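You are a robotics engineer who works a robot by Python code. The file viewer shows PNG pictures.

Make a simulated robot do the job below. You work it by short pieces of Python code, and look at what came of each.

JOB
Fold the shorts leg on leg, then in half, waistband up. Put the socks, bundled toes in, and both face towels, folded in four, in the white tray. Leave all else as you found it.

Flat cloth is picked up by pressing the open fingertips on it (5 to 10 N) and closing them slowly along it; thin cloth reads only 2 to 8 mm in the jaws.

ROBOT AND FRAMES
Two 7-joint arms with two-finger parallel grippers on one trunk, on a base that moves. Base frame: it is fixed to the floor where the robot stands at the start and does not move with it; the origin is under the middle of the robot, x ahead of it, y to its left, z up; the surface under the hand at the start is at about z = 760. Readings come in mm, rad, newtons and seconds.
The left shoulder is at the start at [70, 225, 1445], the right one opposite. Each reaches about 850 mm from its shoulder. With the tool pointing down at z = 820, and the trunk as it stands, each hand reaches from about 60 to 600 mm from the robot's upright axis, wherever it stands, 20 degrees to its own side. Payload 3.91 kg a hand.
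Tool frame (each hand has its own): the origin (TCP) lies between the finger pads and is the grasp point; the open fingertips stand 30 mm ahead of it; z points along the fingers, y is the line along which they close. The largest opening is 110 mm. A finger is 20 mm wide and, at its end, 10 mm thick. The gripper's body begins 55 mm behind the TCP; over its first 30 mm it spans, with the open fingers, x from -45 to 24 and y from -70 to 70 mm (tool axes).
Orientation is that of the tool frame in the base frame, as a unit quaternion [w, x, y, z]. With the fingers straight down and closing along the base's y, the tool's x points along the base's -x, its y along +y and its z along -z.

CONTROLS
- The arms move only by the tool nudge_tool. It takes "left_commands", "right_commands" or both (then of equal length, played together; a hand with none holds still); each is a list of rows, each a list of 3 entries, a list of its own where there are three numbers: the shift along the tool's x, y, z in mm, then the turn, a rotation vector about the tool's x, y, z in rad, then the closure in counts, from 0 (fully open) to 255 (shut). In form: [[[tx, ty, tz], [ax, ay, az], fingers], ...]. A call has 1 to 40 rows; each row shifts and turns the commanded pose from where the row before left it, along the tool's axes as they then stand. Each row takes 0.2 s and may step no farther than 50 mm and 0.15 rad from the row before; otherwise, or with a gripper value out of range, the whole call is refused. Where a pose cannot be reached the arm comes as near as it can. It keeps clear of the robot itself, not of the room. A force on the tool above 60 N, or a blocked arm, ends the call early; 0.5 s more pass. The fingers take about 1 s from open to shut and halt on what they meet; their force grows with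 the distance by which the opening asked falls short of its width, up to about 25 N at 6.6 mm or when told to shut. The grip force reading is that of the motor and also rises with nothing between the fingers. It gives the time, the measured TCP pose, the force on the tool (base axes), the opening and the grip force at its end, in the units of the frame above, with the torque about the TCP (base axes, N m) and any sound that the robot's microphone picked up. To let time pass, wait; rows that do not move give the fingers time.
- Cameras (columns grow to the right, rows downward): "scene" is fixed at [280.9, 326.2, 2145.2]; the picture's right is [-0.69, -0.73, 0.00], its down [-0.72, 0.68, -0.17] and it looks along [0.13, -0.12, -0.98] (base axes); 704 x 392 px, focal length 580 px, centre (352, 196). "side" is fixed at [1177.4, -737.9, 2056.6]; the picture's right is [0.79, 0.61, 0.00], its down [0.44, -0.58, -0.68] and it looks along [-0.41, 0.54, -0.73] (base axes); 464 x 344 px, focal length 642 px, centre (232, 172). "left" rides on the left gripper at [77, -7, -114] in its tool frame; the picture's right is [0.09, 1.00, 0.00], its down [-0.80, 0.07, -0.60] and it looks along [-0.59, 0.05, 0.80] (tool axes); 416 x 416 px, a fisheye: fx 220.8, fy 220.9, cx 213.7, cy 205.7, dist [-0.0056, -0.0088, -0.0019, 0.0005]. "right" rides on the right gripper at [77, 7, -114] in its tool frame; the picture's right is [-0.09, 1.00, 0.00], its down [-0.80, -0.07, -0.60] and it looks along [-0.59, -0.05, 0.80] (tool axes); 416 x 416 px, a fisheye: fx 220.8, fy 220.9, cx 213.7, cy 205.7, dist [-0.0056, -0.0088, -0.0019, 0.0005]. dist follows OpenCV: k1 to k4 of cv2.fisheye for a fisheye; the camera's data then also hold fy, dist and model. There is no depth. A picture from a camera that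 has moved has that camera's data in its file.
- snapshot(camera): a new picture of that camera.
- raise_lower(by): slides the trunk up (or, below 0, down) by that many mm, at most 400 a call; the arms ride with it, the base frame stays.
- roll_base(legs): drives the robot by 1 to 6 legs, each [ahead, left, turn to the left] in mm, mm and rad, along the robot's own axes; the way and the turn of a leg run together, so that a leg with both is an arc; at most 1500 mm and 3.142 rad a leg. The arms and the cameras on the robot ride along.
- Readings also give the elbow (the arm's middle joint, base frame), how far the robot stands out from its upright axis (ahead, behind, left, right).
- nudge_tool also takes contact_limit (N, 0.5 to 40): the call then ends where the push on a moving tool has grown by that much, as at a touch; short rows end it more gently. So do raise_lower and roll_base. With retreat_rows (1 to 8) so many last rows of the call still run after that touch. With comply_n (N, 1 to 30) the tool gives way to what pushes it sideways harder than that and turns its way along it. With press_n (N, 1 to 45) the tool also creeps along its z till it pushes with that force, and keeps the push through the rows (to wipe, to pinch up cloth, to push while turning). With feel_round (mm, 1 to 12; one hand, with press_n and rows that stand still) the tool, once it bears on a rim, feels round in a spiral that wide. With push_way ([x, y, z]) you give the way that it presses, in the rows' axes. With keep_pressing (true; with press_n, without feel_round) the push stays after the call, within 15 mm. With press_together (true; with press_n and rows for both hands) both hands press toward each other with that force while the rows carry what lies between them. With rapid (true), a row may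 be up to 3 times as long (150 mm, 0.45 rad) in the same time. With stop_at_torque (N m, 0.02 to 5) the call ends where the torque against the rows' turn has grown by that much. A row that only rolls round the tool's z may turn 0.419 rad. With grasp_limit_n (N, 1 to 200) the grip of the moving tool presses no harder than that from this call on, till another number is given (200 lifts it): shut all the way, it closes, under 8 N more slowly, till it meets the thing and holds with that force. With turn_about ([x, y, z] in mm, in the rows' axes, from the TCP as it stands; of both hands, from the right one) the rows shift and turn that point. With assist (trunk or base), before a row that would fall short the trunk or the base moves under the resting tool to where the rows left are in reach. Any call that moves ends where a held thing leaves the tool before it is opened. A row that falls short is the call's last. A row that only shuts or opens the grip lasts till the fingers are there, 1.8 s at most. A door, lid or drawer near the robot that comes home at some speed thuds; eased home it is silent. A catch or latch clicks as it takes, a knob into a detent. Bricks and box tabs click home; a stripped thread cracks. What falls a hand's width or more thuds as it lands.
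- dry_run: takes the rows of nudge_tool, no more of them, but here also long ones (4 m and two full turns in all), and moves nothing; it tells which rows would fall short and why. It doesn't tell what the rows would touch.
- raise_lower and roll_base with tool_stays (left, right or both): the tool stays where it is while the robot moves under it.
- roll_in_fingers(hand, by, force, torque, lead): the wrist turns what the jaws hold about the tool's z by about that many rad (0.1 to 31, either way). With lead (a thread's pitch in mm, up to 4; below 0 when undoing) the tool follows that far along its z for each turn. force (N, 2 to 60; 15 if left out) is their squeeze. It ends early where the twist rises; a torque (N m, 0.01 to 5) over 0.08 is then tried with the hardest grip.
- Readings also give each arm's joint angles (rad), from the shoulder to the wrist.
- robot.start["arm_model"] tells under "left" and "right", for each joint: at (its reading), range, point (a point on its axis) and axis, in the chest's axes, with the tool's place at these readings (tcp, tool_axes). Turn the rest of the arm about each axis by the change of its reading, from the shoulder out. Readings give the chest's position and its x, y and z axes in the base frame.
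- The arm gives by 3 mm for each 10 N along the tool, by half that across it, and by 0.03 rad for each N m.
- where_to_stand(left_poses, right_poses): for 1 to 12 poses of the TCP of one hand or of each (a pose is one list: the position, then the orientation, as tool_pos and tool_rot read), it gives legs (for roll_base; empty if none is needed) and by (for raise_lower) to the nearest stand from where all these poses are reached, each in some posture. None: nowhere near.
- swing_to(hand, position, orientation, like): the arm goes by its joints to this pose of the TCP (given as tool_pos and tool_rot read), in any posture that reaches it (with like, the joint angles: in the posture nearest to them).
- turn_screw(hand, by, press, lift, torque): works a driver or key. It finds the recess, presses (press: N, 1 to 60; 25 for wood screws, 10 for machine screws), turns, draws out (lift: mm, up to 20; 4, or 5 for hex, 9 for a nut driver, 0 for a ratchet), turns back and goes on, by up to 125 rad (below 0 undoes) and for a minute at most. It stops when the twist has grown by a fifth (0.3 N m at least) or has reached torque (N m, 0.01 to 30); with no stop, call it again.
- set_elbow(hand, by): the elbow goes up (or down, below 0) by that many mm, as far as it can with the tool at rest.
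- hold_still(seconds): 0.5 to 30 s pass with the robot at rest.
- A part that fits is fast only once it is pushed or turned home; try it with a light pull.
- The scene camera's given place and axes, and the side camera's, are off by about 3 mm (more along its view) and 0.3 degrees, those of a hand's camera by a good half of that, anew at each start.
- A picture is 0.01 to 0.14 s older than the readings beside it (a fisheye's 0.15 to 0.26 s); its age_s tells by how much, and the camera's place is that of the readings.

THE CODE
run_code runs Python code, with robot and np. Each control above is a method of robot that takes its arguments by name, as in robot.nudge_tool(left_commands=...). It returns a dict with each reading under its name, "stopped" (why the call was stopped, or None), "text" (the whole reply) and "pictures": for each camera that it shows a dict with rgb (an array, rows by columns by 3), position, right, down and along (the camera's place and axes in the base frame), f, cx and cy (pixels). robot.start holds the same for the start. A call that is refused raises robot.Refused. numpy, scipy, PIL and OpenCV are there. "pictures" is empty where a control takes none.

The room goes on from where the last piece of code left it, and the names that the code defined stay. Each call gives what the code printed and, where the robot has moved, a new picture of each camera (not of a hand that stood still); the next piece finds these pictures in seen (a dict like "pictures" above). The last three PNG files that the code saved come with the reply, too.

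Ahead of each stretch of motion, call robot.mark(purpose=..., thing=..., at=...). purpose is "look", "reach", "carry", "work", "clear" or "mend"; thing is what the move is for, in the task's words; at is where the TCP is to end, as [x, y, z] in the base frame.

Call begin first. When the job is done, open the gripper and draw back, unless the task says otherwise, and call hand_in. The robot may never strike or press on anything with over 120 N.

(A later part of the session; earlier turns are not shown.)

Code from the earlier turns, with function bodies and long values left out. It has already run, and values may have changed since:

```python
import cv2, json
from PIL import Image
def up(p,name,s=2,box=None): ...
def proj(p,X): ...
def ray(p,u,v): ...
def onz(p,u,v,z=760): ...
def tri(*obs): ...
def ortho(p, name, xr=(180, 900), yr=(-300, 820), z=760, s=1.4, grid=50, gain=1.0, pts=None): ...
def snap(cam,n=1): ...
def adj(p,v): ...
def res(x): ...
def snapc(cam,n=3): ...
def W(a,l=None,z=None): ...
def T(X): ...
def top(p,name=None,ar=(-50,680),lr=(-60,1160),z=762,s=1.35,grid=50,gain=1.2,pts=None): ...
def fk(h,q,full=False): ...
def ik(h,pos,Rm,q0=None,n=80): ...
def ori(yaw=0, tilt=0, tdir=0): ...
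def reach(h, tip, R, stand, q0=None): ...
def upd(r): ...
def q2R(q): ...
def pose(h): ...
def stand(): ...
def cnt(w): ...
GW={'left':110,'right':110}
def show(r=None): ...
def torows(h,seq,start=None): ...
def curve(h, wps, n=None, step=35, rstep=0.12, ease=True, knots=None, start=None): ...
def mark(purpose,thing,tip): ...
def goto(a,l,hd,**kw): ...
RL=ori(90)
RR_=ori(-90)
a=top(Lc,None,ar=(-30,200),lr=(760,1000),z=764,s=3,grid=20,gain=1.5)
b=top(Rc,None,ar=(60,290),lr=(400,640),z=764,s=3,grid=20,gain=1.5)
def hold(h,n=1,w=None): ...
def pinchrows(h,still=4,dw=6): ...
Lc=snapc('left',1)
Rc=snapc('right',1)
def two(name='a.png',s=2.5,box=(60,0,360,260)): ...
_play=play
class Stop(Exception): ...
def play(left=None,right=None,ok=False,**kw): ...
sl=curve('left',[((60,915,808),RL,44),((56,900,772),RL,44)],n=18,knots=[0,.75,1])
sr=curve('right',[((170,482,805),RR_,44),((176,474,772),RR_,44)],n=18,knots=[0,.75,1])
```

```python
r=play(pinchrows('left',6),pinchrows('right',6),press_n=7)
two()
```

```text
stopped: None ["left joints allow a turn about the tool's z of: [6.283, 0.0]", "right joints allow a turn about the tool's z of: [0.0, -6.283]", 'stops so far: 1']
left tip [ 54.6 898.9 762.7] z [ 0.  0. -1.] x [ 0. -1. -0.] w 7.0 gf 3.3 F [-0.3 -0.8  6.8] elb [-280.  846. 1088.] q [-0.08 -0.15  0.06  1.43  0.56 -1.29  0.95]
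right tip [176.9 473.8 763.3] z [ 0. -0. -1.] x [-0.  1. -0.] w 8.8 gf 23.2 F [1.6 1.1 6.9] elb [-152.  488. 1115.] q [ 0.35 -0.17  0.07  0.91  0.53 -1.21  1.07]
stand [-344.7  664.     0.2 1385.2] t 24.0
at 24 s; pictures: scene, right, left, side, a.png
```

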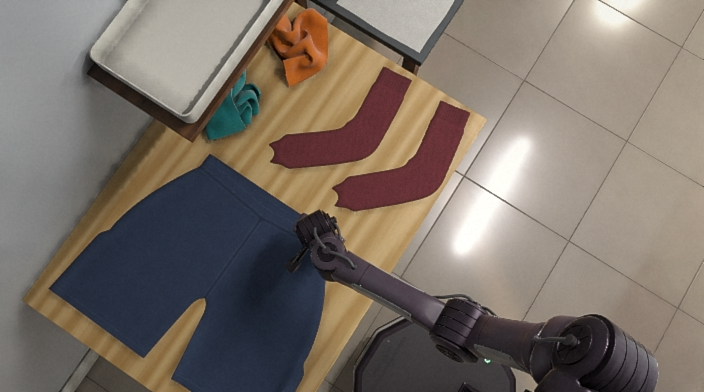

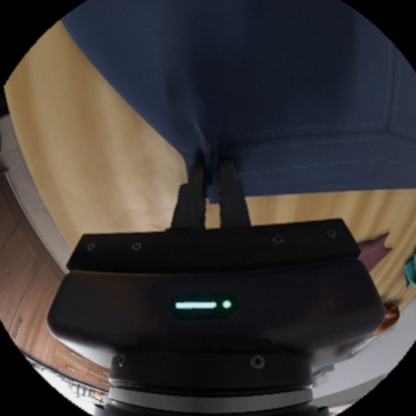

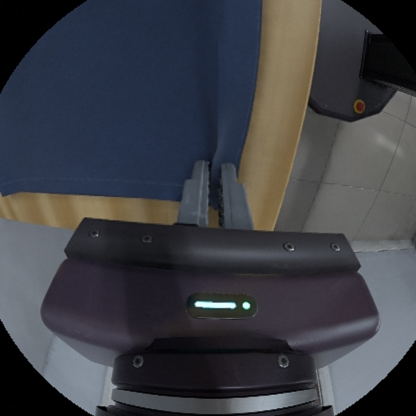

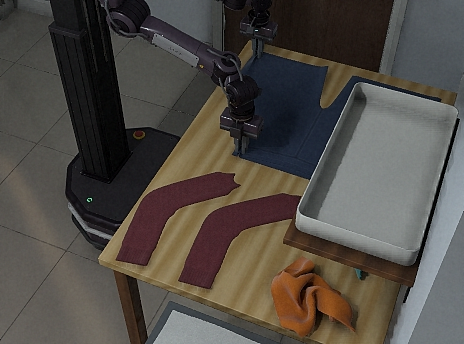

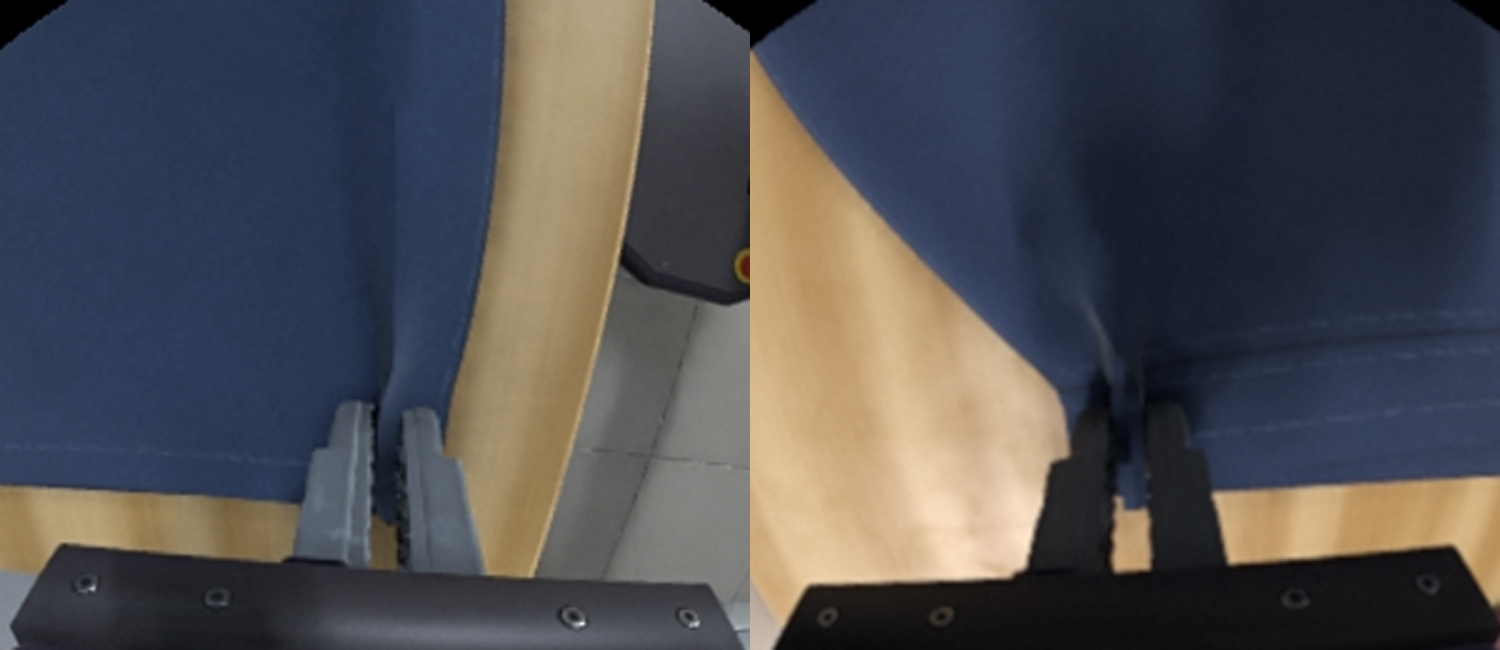

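```python
r=robot.snapshot(camera='scene'); print(r['text'])
S=snapc('scene'); top(S,'a.png',lr=(380,1000))
```

```text
taken
at 24 s; pictures: a.png
```

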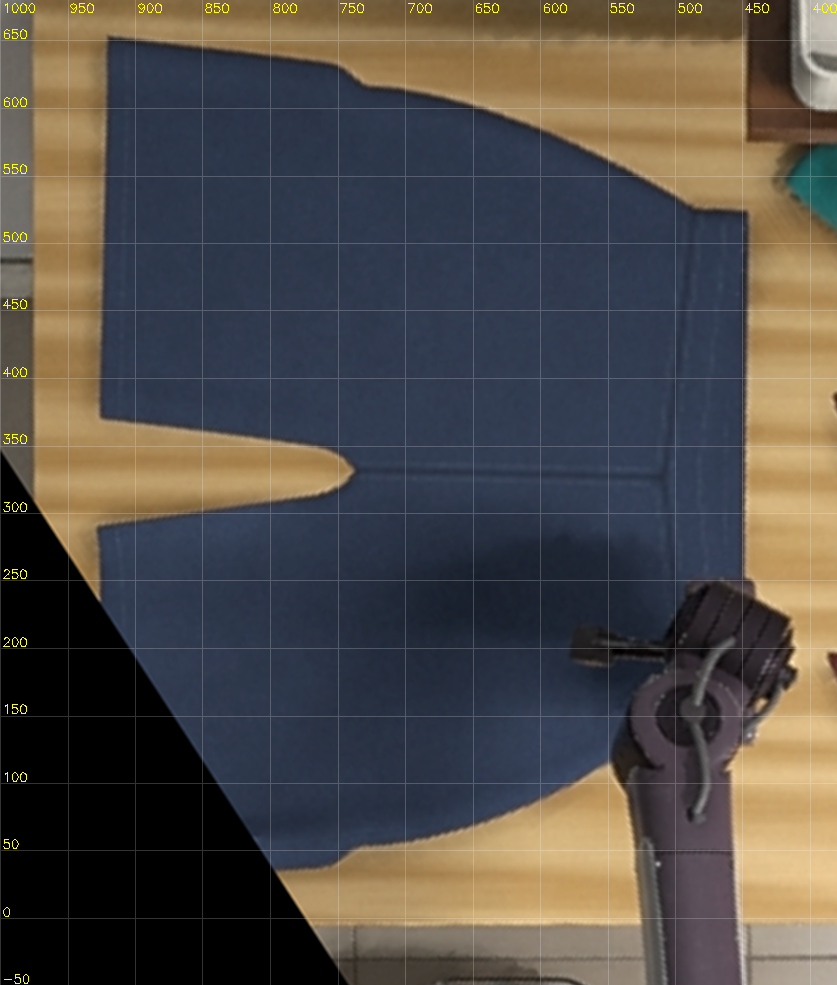

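```python
mark('work','shorts',(-80,899,830))
sl=curve('left',[((50,899,785),RL,0),((-78,899,830),RL,0)],n=12,knots=[0,.25,1]); sr=curve('right',[((171,474,785),RR_,0),((48,474,825),RR_,0)],n=12,knots=[0,.25,1])
play(sl,sr,dry=True)
play(sl,sr)
S=snapc('scene'); D=snapc('side'); Image.fromarray(np.hstack([top(S,None,lr=(380,1000),ar=(-120,680)),top(D,None,lr=(380,1000),ar=(-120,680),gain=1.6)])).save('b.png'); two()
```

```text
DRY 12 every row is in reach
stopped: None ["left joints allow a turn about the tool's z of: [6.283, -0.524]", "right joints allow a turn about the tool's z of: [1.047, -6.283]", 'stops so far: 1']
left tip [-78.3 899.1 827. ] z [-0. -0. -1.] x [ 0. -1.  0.] w 2.4 gf 24.6 F [ 1.8 -2.  -0.1] elb [-416.  858. 1121.] q [-0.55 -0.1  -0.06  1.98  0.69 -1.4   0.88]
right tip [ 45.8 473.8 821.2] z [-0. -0. -1.] x [ 0.01  1.   -0.  ] w 8.8 gf 22.7 F [ 1.6  0.4 -2.2] elb [-294.  454. 1086.] q [-0.13 -0.04 -0.22  1.63  0.82 -1.48  0.97]
stand [-344.7  664.     0.2 1385.2] t 27.5
at 28 s; pictures: scene, right, left, side, b.png, a.png
```

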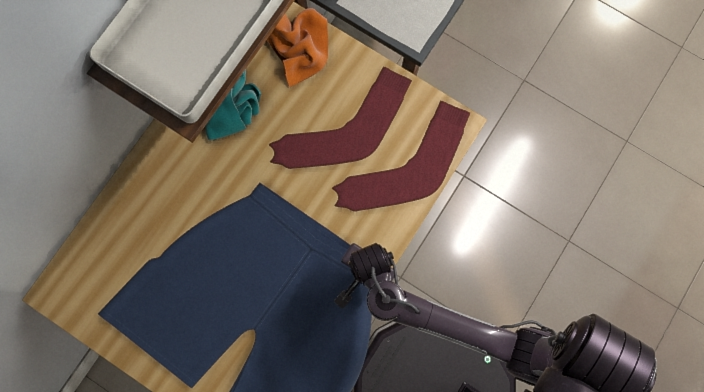

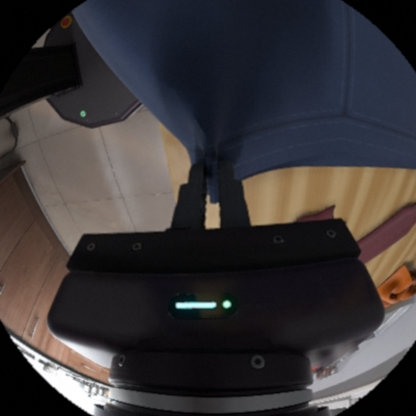

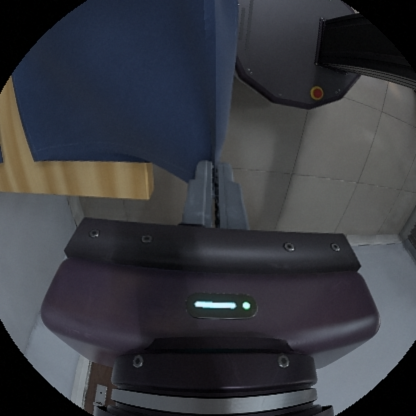

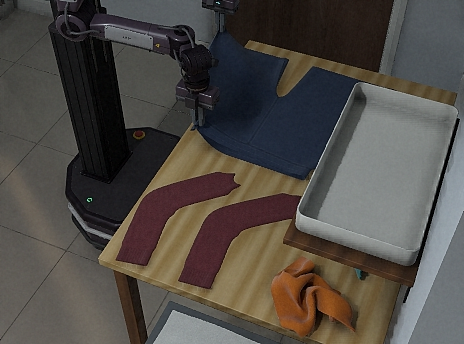

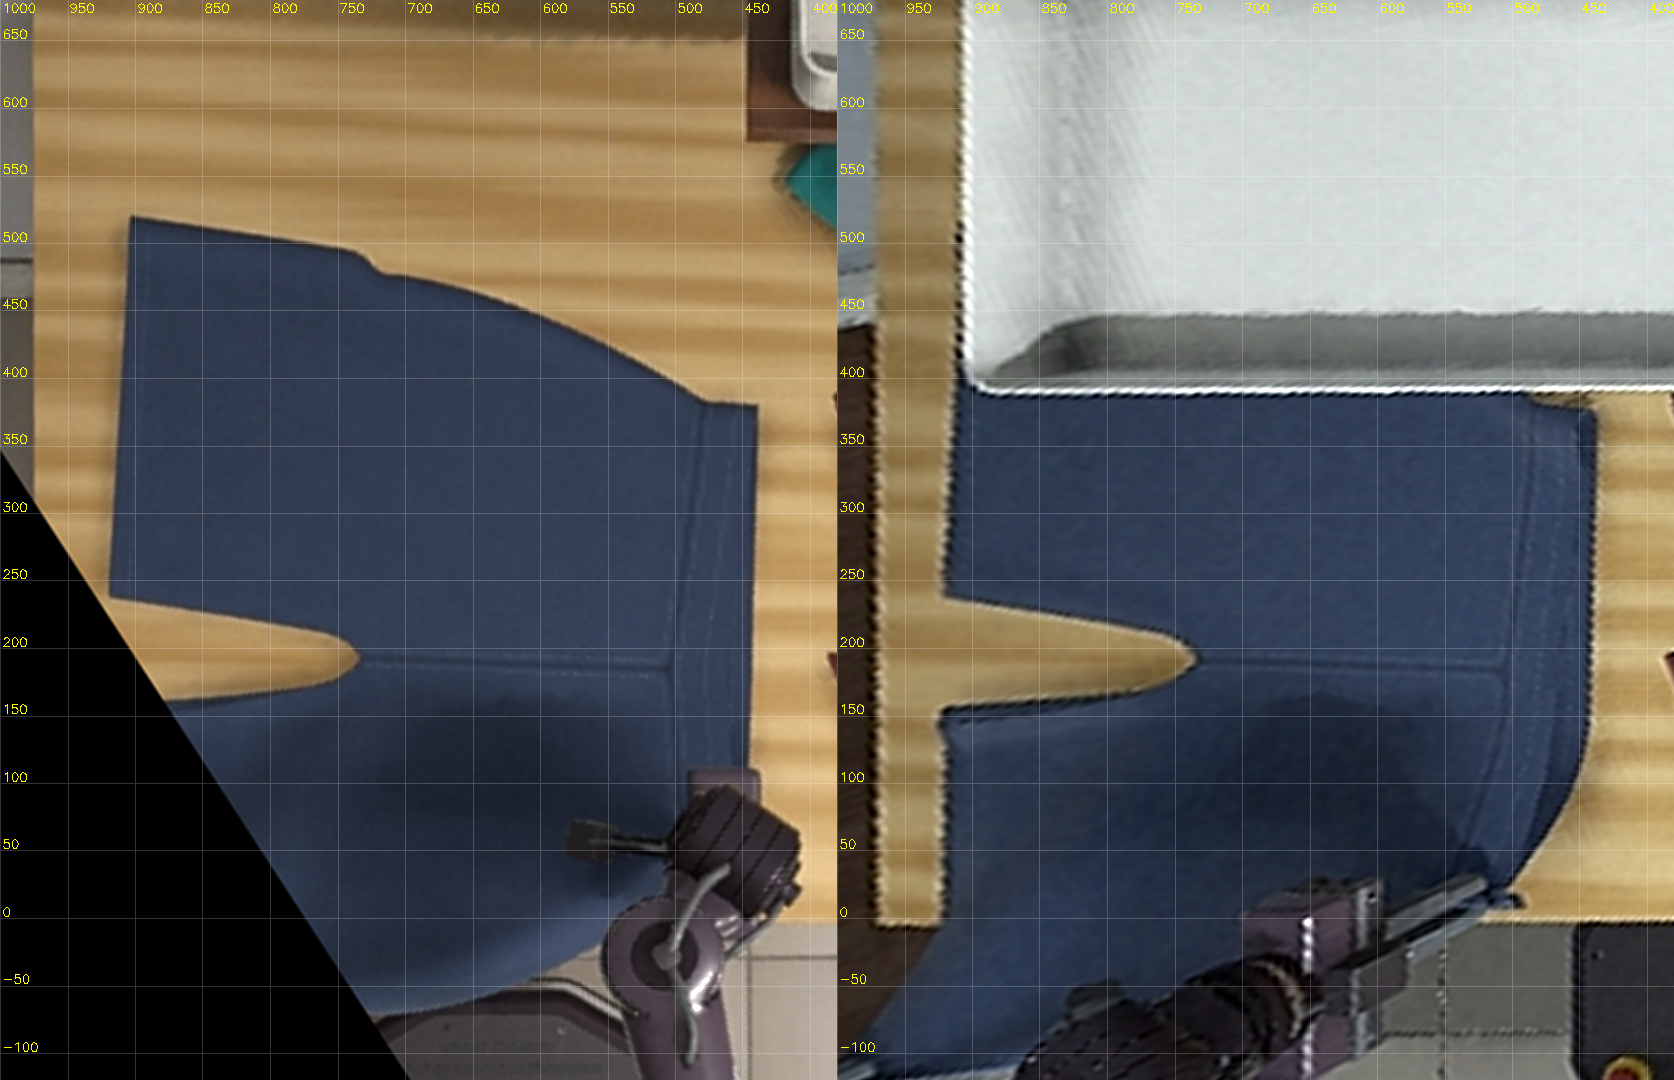

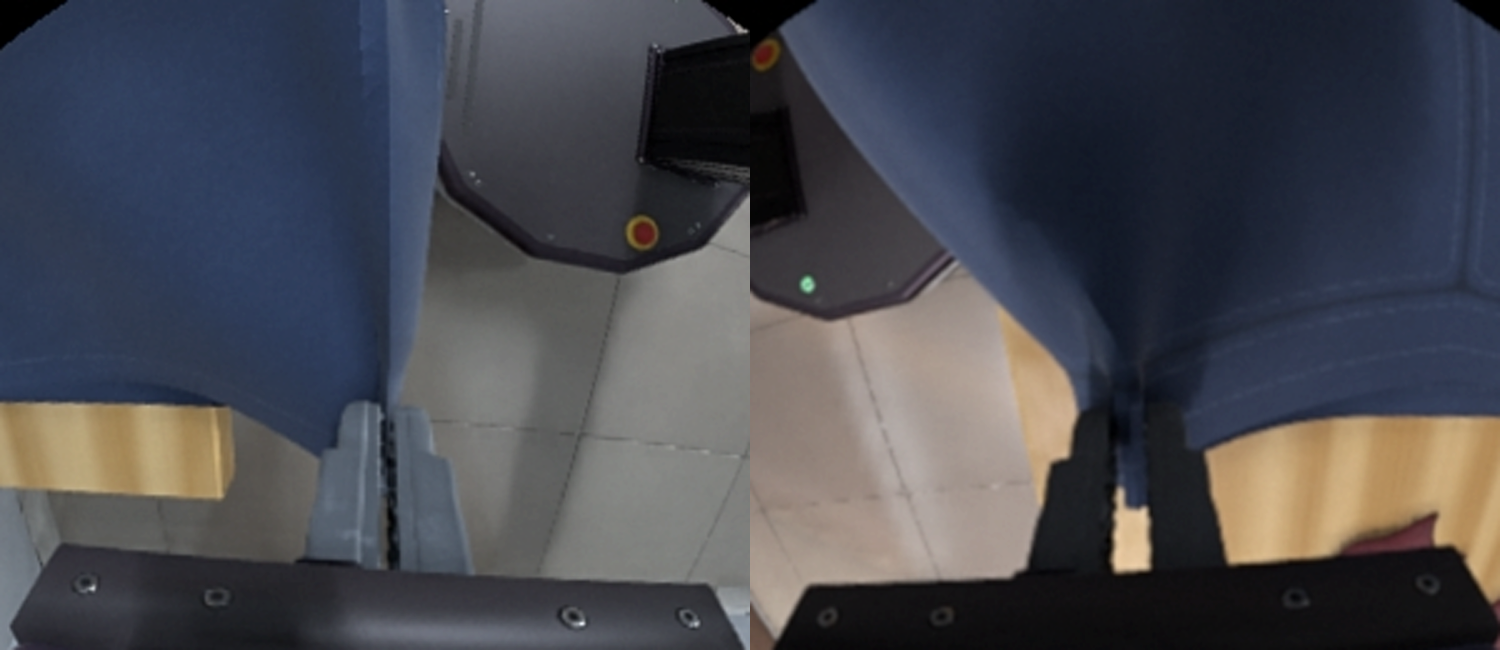

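```python
mark('work','shorts',(466,880,780))
sl=curve('left',[((-40,897,895),RL,0),((25,893,950),RL,0)],n=9); sr=curve('right',[((60,473,840),RR_,0),((80,472,855),RR_,0)],n=9)
play(sl,sr,dry=True)
play(sl,sr)
s=stand(); goto(s[0]+218,s[1]-3,s[2])
S=snapc('scene'); D=snapc('side'); Image.fromarray(np.hstack([top(S,None,lr=(380,1000),ar=(-120,680)),top(D,None,lr=(380,1000),ar=(-120,680),gain=1.6)])).save('b.png'); two()
```

```text
DRY 9 every row is in reach
stopped: None ["left joints allow a turn about the tool's z of: [0.873, -1.92]", "right joints allow a turn about the tool's z of: [2.443, -5.76]", 'stops so far: 1']
left tip [ 24.9 893.4 950.3] z [ 0.  0. -1.] x [ 0. -1. -0.] w 2.4 gf 24.6 F [-0.1  0.  -0.7] elb [-308.  966. 1096.] q [-0.17  0.28 -0.28  2.07  0.71 -1.9   1.21]
right tip [ 80.3 471.8 854.7] z [-0. -0. -1.] x [-0.  1. -0.] w 8.8 gf 22.2 F [ 2.9 -0.1 -1.6] elb [-261.  434. 1085.] q [-0.02  0.04 -0.27  1.63  0.84 -1.61  1.01]
stand [-344.7  664.     0.2 1385.2] t 29.9
stopped: None ['stops so far: 1']
left tip [241.4 891.9 950.5] z [ 0.  0. -1.] x [ 0. -1. -0.] w 2.4 gf 24.1 F [-1.1 -0.2 -1.7] elb [ -92.  965. 1097.] q [-0.18  0.28 -0.28  2.07  0.71 -1.9   1.21]
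right tip [298.5 471.6 854.5] z [-0.    0.01 -1.  ] x [-0.    1.    0.01] w 8.8 gf 22.9 F [ 1.3  0.6 -1.3] elb [ -42.  434. 1085.] q [-0.02  0.03 -0.26  1.63  0.84 -1.61  1.  ]
stand [-128.2  662.6    0.5 1385.2] t 32.4
at 33 s; pictures: scene, right, left, side, b.png, a.png
```

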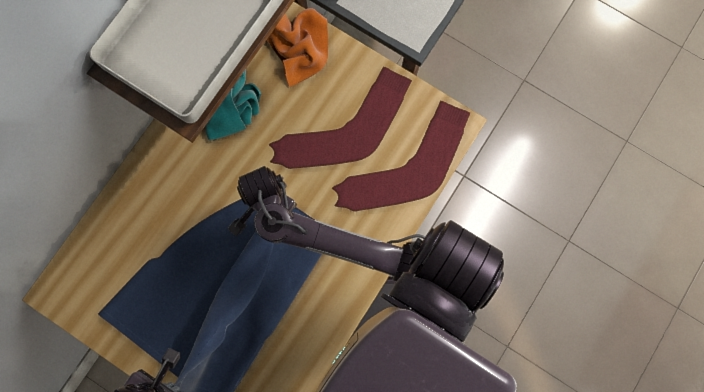

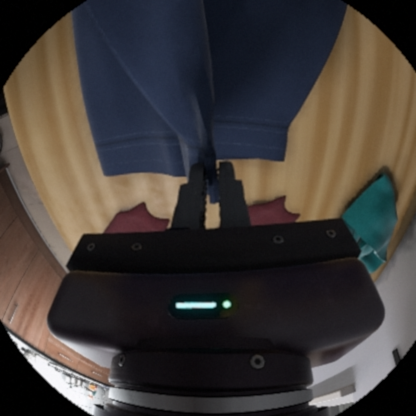

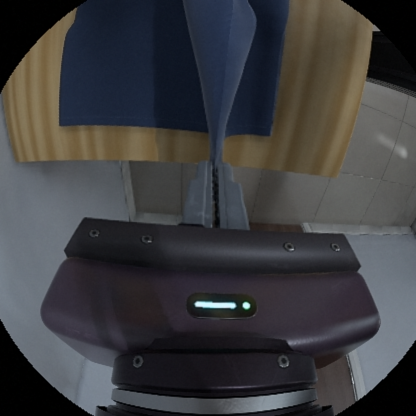

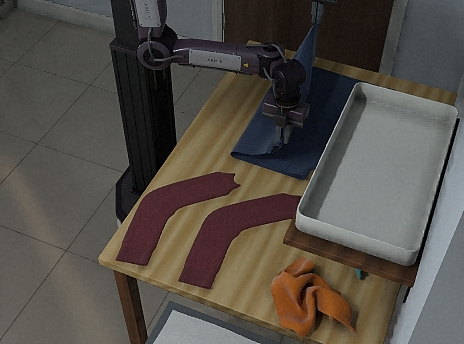

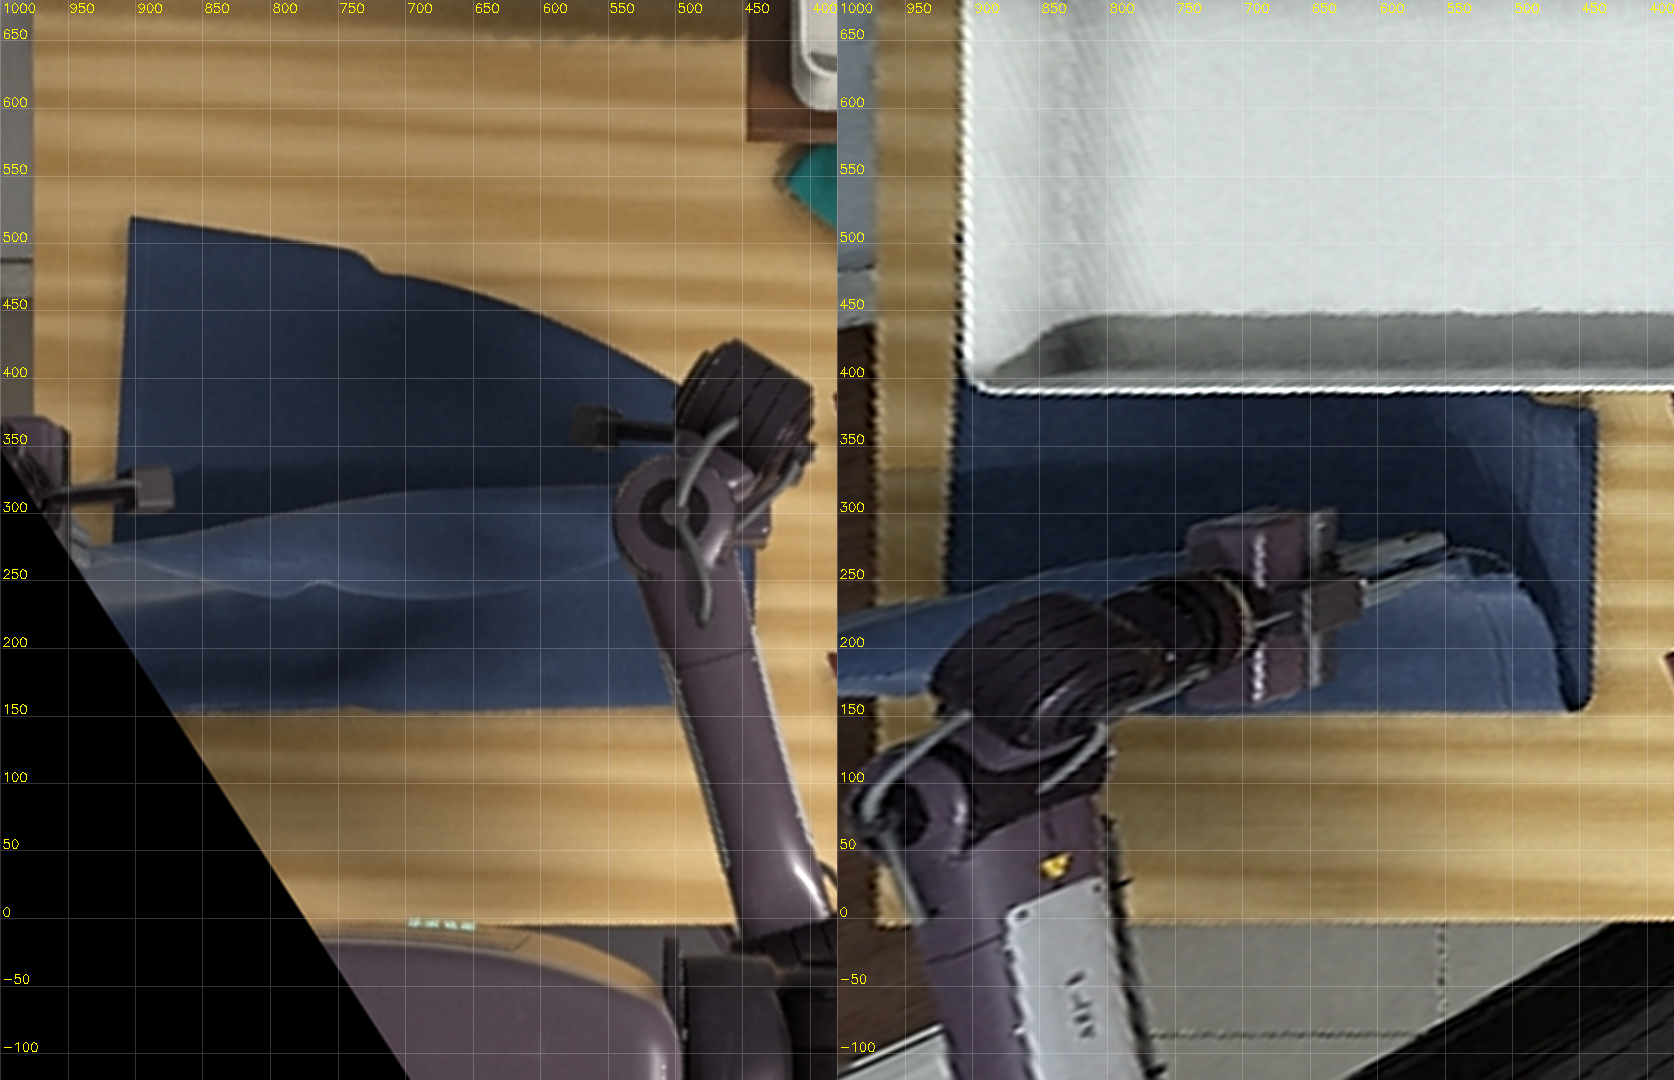

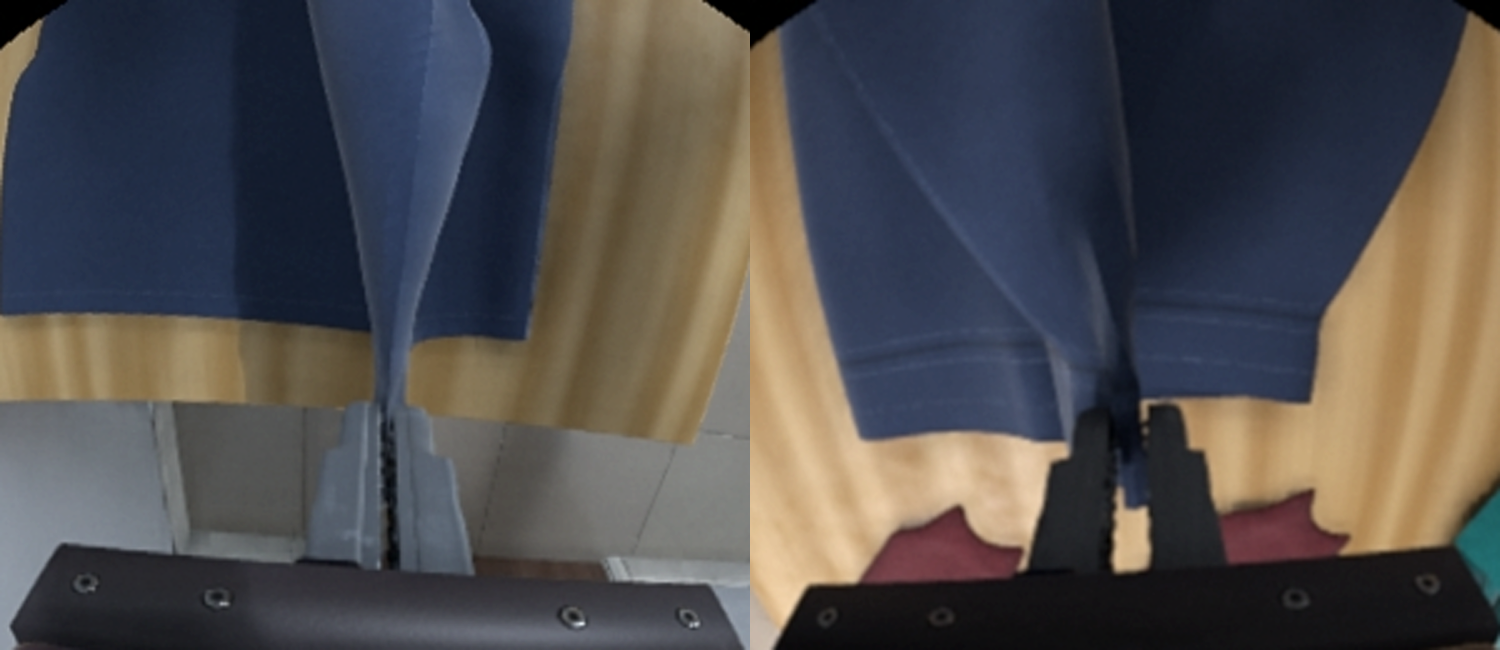

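```python
RL2=ori(90,6,0)
sl=curve('left',[((360,887,915),RL,0),((450,882,845),ori(90,3,0),0),((492,880,790),RL2,0)],n=16); sr=curve('right',[((325,470,845),RR_,0),((350,468,815),RR_,0),((360,467,787),RR_,0)],n=16,knots=[0,.38,.73,1])
r=play(sl,sr,dry=True)
if 'every row' in r['text']:
    play(sl,sr)
    S=snapc('scene'); D=snapc('side'); Image.fromarray(np.hstack([top(S,None,lr=(380,1000),ar=(0,680)),top(D,None,lr=(380,1000),ar=(0,680),gain=1.6)])).save('b.png'); two(box=(0,0,416,260),s=2)
```

```text
DRY 16 every row is in reach
stopped: None ["left joints allow a turn about the tool's z of: [5.411, -2.269]", "right joints allow a turn about the tool's z of: [0.0, -6.283]", 'stops so far: 1']
left tip [493.1 879.9 790.8] z [ 0.1  -0.   -0.99] x [-0. -1.  0.] w 2.4 gf 24.0 F [ 0.3 -0.2 -0.3] elb [ 144.  861. 1166.] q [ 0.68 -0.1   0.15  0.52  0.34 -1.05  1.19]
right tip [360.5 466.9 786.9] z [-0. -0. -1.] x [-0.01  1.   -0.  ] w 8.8 gf 22.2 F [ 1.5 -0.7 -0.6] elb [  20.  482. 1098.] q [ 0.19 -0.15 -0.02  1.19  0.66 -1.34  0.98]
stand [-128.3  662.6    0.5 1385.2] t 37.7
at 38 s; pictures: scene, right, left, side, b.png, a.png
```

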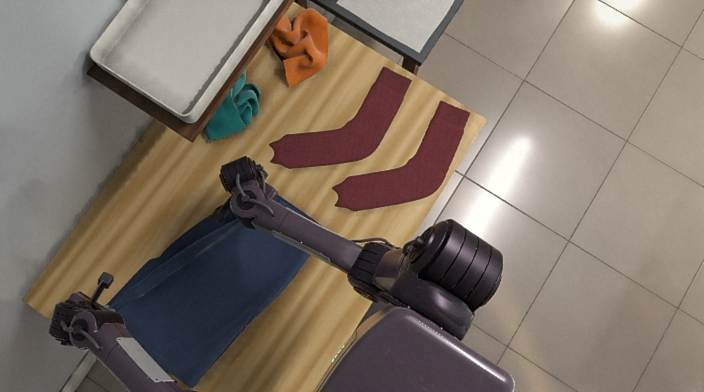

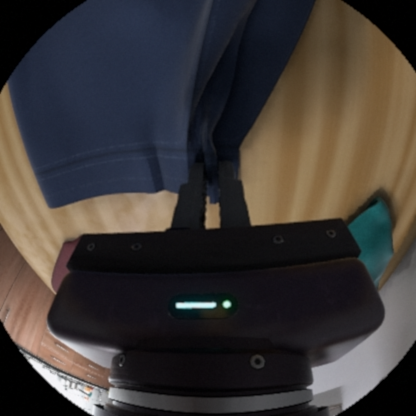

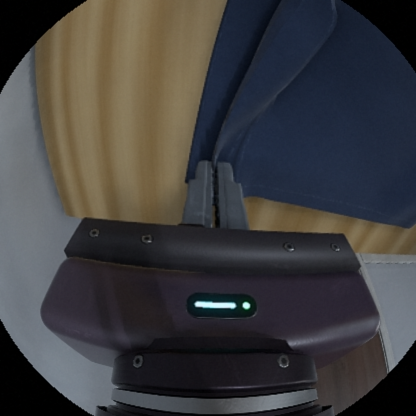

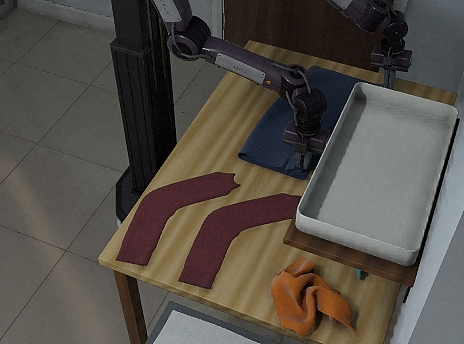

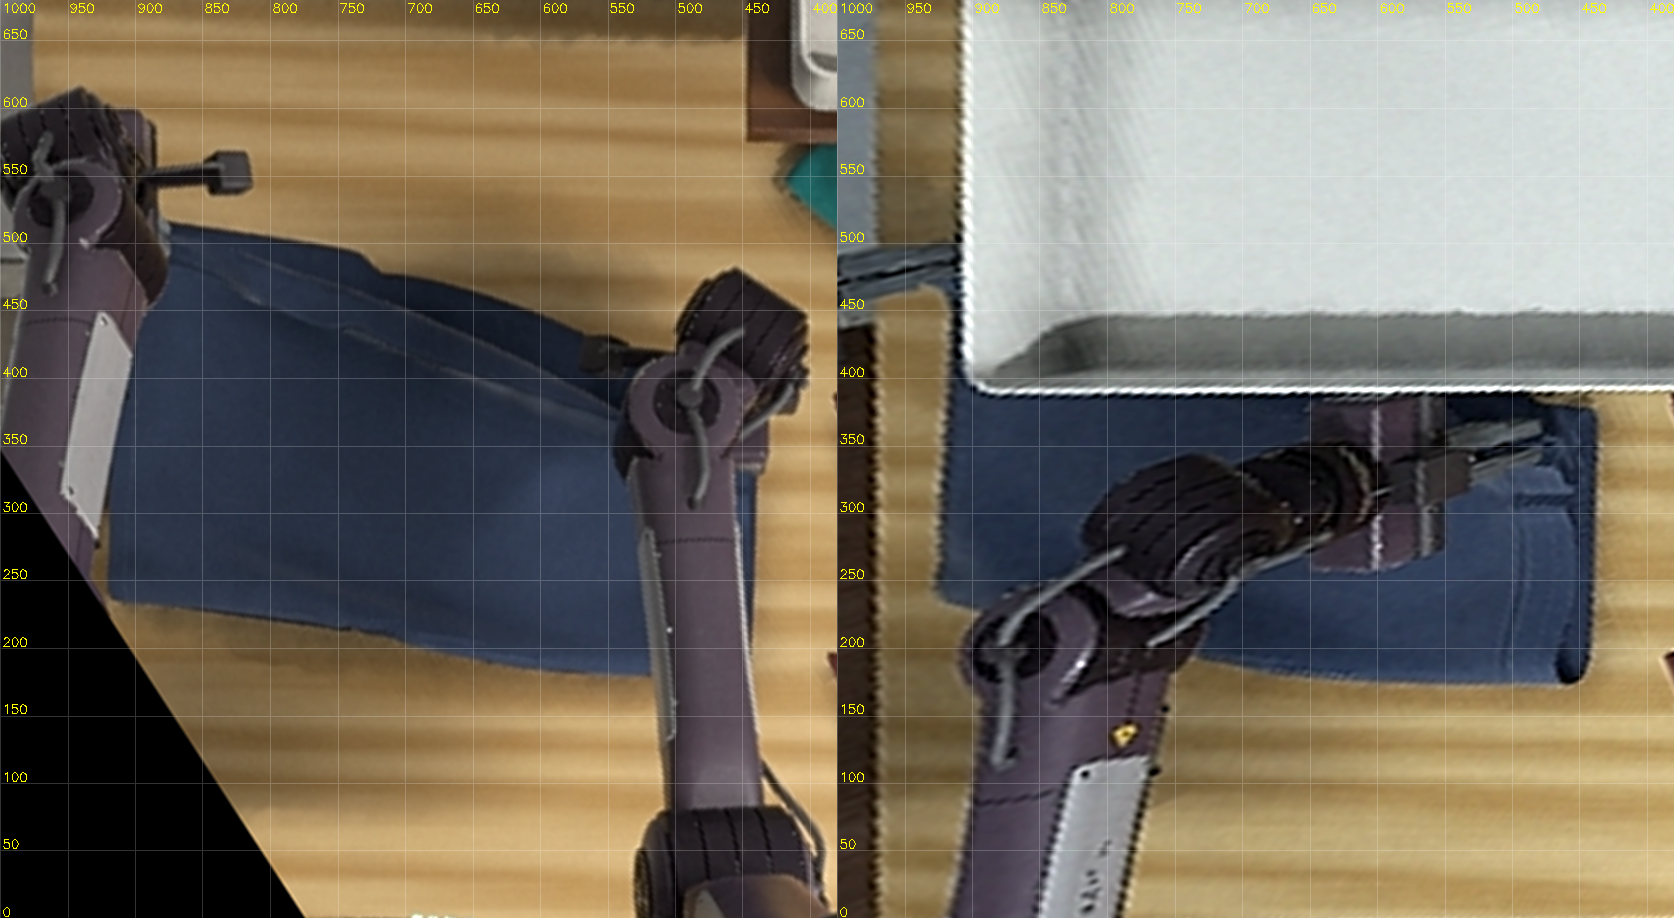

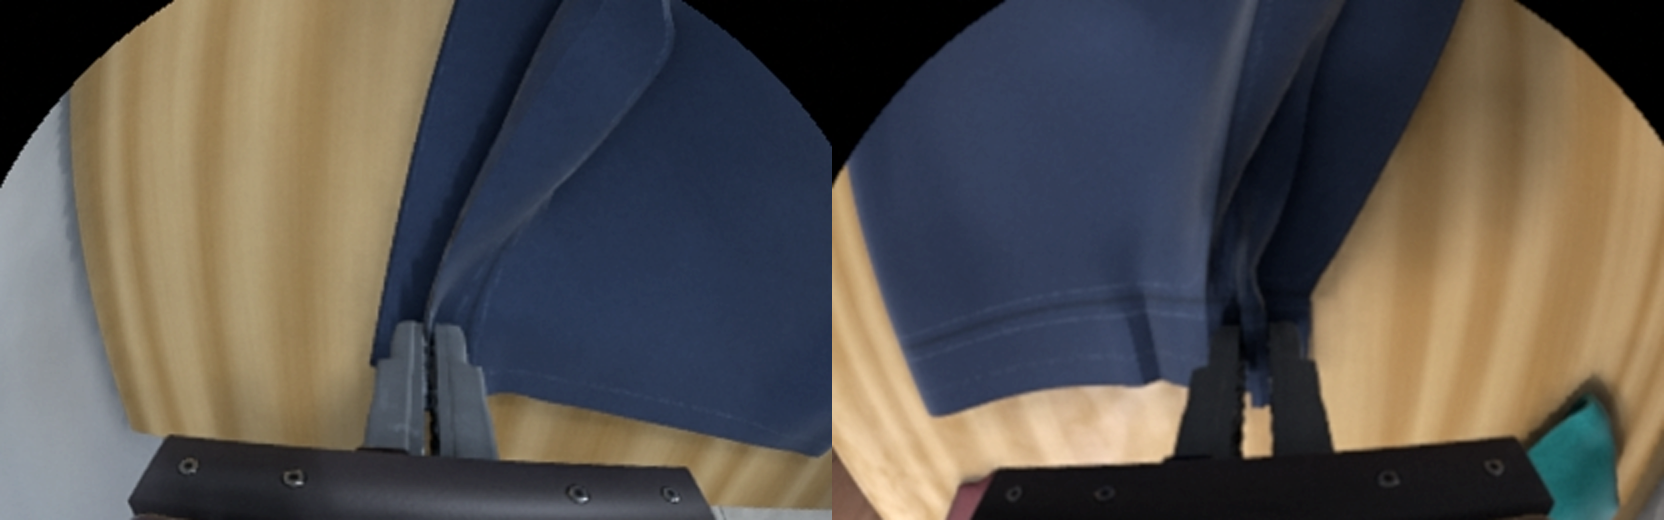

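```python
mark('clear','shorts',(470,880,870))
def rel(h,wps,**kw):
    p,R=pose(h); return curve(h,[(p+np.array(w[0]),w[1],w[2]) for w in wps],**kw)
pl,Rl=pose('left'); pr,Rr=pose('right')
sl=[(pl+[3,0,0],Rl,14),(pl+[8,0,0],Rl,26),(pl+[14,0,1],Rl,36),(pl+[20,0,4],Rl,44),(pl+[24,0,12],Rl,44),(pl+[24,0,28],Rl,44),(pl+[16,2,50],Rl,44),(pl+[-5,8,72],Rl,44),(pl+[-35,16,90],Rl,44),(pl+[-60,24,98],Rl,44),(pl+[-75,30,100],Rl,44)]
sr=[(pr+[3,0,0],Rr,18),(pr+[8,0,0],Rr,28),(pr+[12,0,1],Rr,38),(pr+[16,0,4],Rr,46),(pr+[18,0,12],Rr,46),(pr+[18,0,28],Rr,46),(pr+[10,-3,48],Rr,46),(pr+[-8,-10,62],Rr,46),(pr+[-30,-22,70],Rr,46),(pr+[-48,-32,72],Rr,46),(pr+[-56,-37,72],Rr,46)]
play(sl,sr)
S=snapc('scene'); D=snapc('side'); Image.fromarray(np.hstack([top(S,None,lr=(380,1000),ar=(0,680)),top(D,None,lr=(380,1000),ar=(0,680),gain=1.6)])).save('b.png'); two(box=(0,0,416,260),s=2)
```

```text
stopped: None ["left joints allow a turn about the tool's z of: [6.283, -2.269]", "right joints allow a turn about the tool's z of: [2.618, -5.585]", 'stops so far: 1']
left tip [417.2 909.5 890.8] z [ 0.1   0.   -0.99] x [ 0. -1. -0.] w 43.6 gf 0.0 F [-0.9 -0.2 -0.9] elb [  35.  885. 1100.] q [ 0.25 -0.01 -0.01  1.41  0.34 -1.55  1.23]
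right tip [303.5 430.2 859.2] z [ 0.  0. -1.] x [-0.  1.  0.] w 46.2 gf 0.1 F [1.1 0.7 0.5] elb [ -43.  429. 1085.] q [-0.02  0.04 -0.15  1.64  0.81 -1.62  0.92]
stand [-128.3  662.6    0.5 1385.1] t 41.0
at 41 s; pictures: scene, right, left, side, b.png, a.png
```

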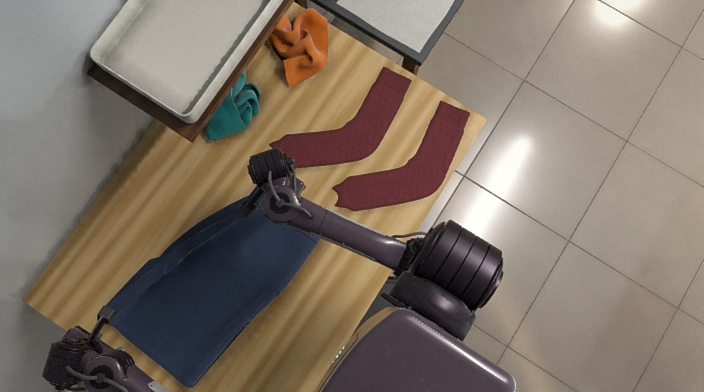

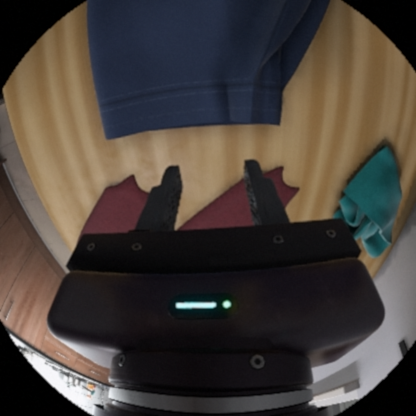

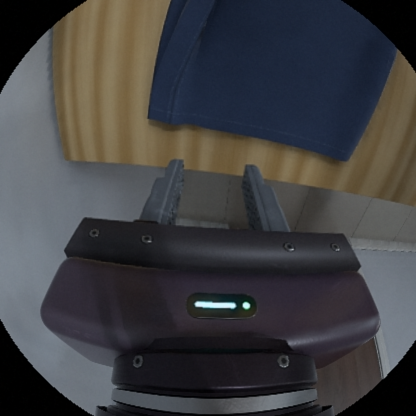

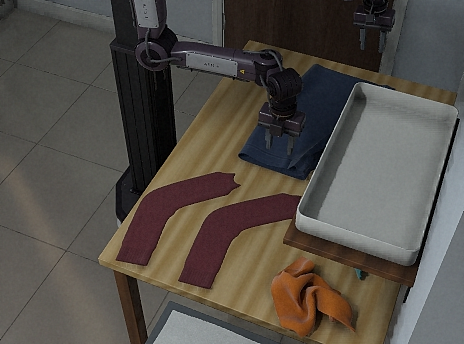

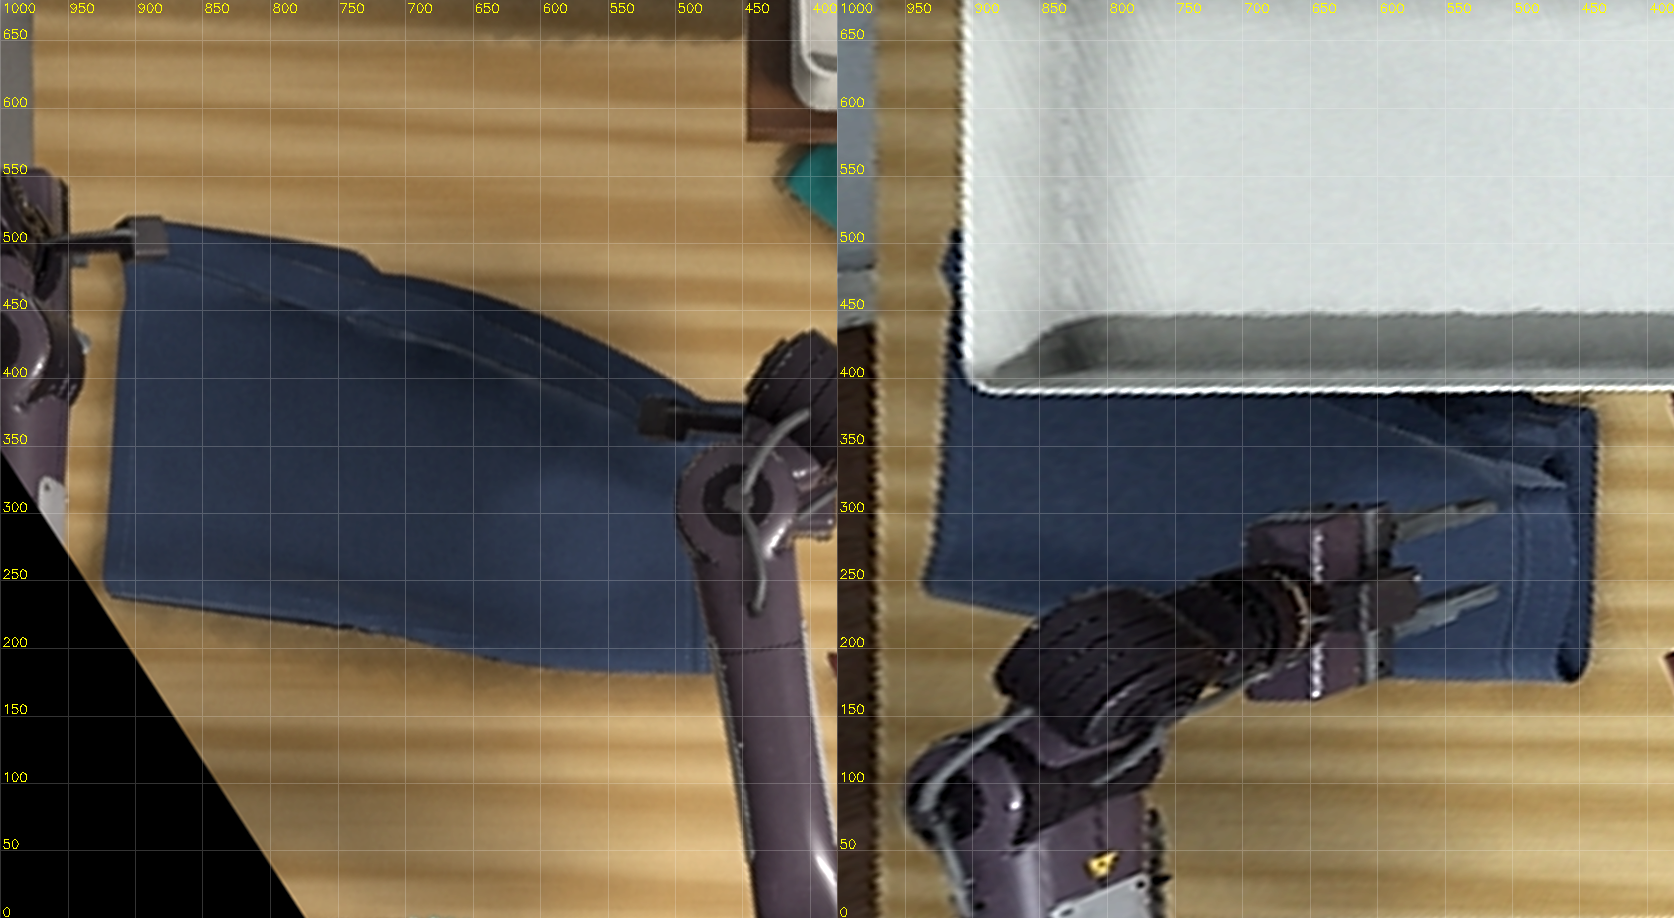

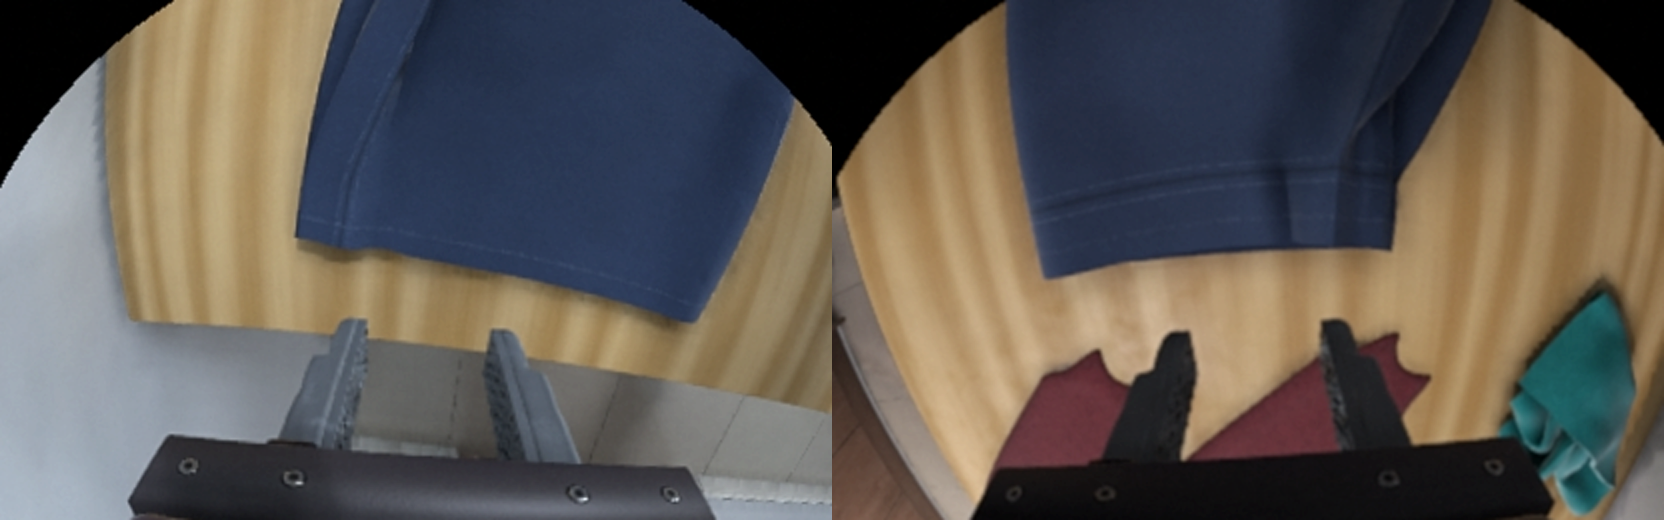

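```python
def crop(p,box,s,gain=1.0,gamma=1.0):
    im=cv2.resize(p['rgb'][box[1]:box[3],box[0]:box[2]],None,fx=s,fy=s,interpolation=cv2.INTER_CUBIC).astype(float)
    return np.clip(255*(np.clip(im*gain,0,255)/255)**gamma,0,255).astype(np.uint8)
S=snapc('scene',10);D=snapc('side',10);Lc=snapc('left',6);Rc=snapc('right',6)
Image.fromarray(crop(S,(80,160,340,392),5,2.5)).save('a.png')
Image.fromarray(crop(D,(225,100,345,195),10,3)).save('b.png')
Image.fromarray(np.hstack([crop(Lc,(120,0,270,150),5.5,2.4),crop(Rc,(190,0,340,150),5.5,2.4)])).save('c.png')
```

```text
at 41 s; pictures: a.png, b.png, c.png
```

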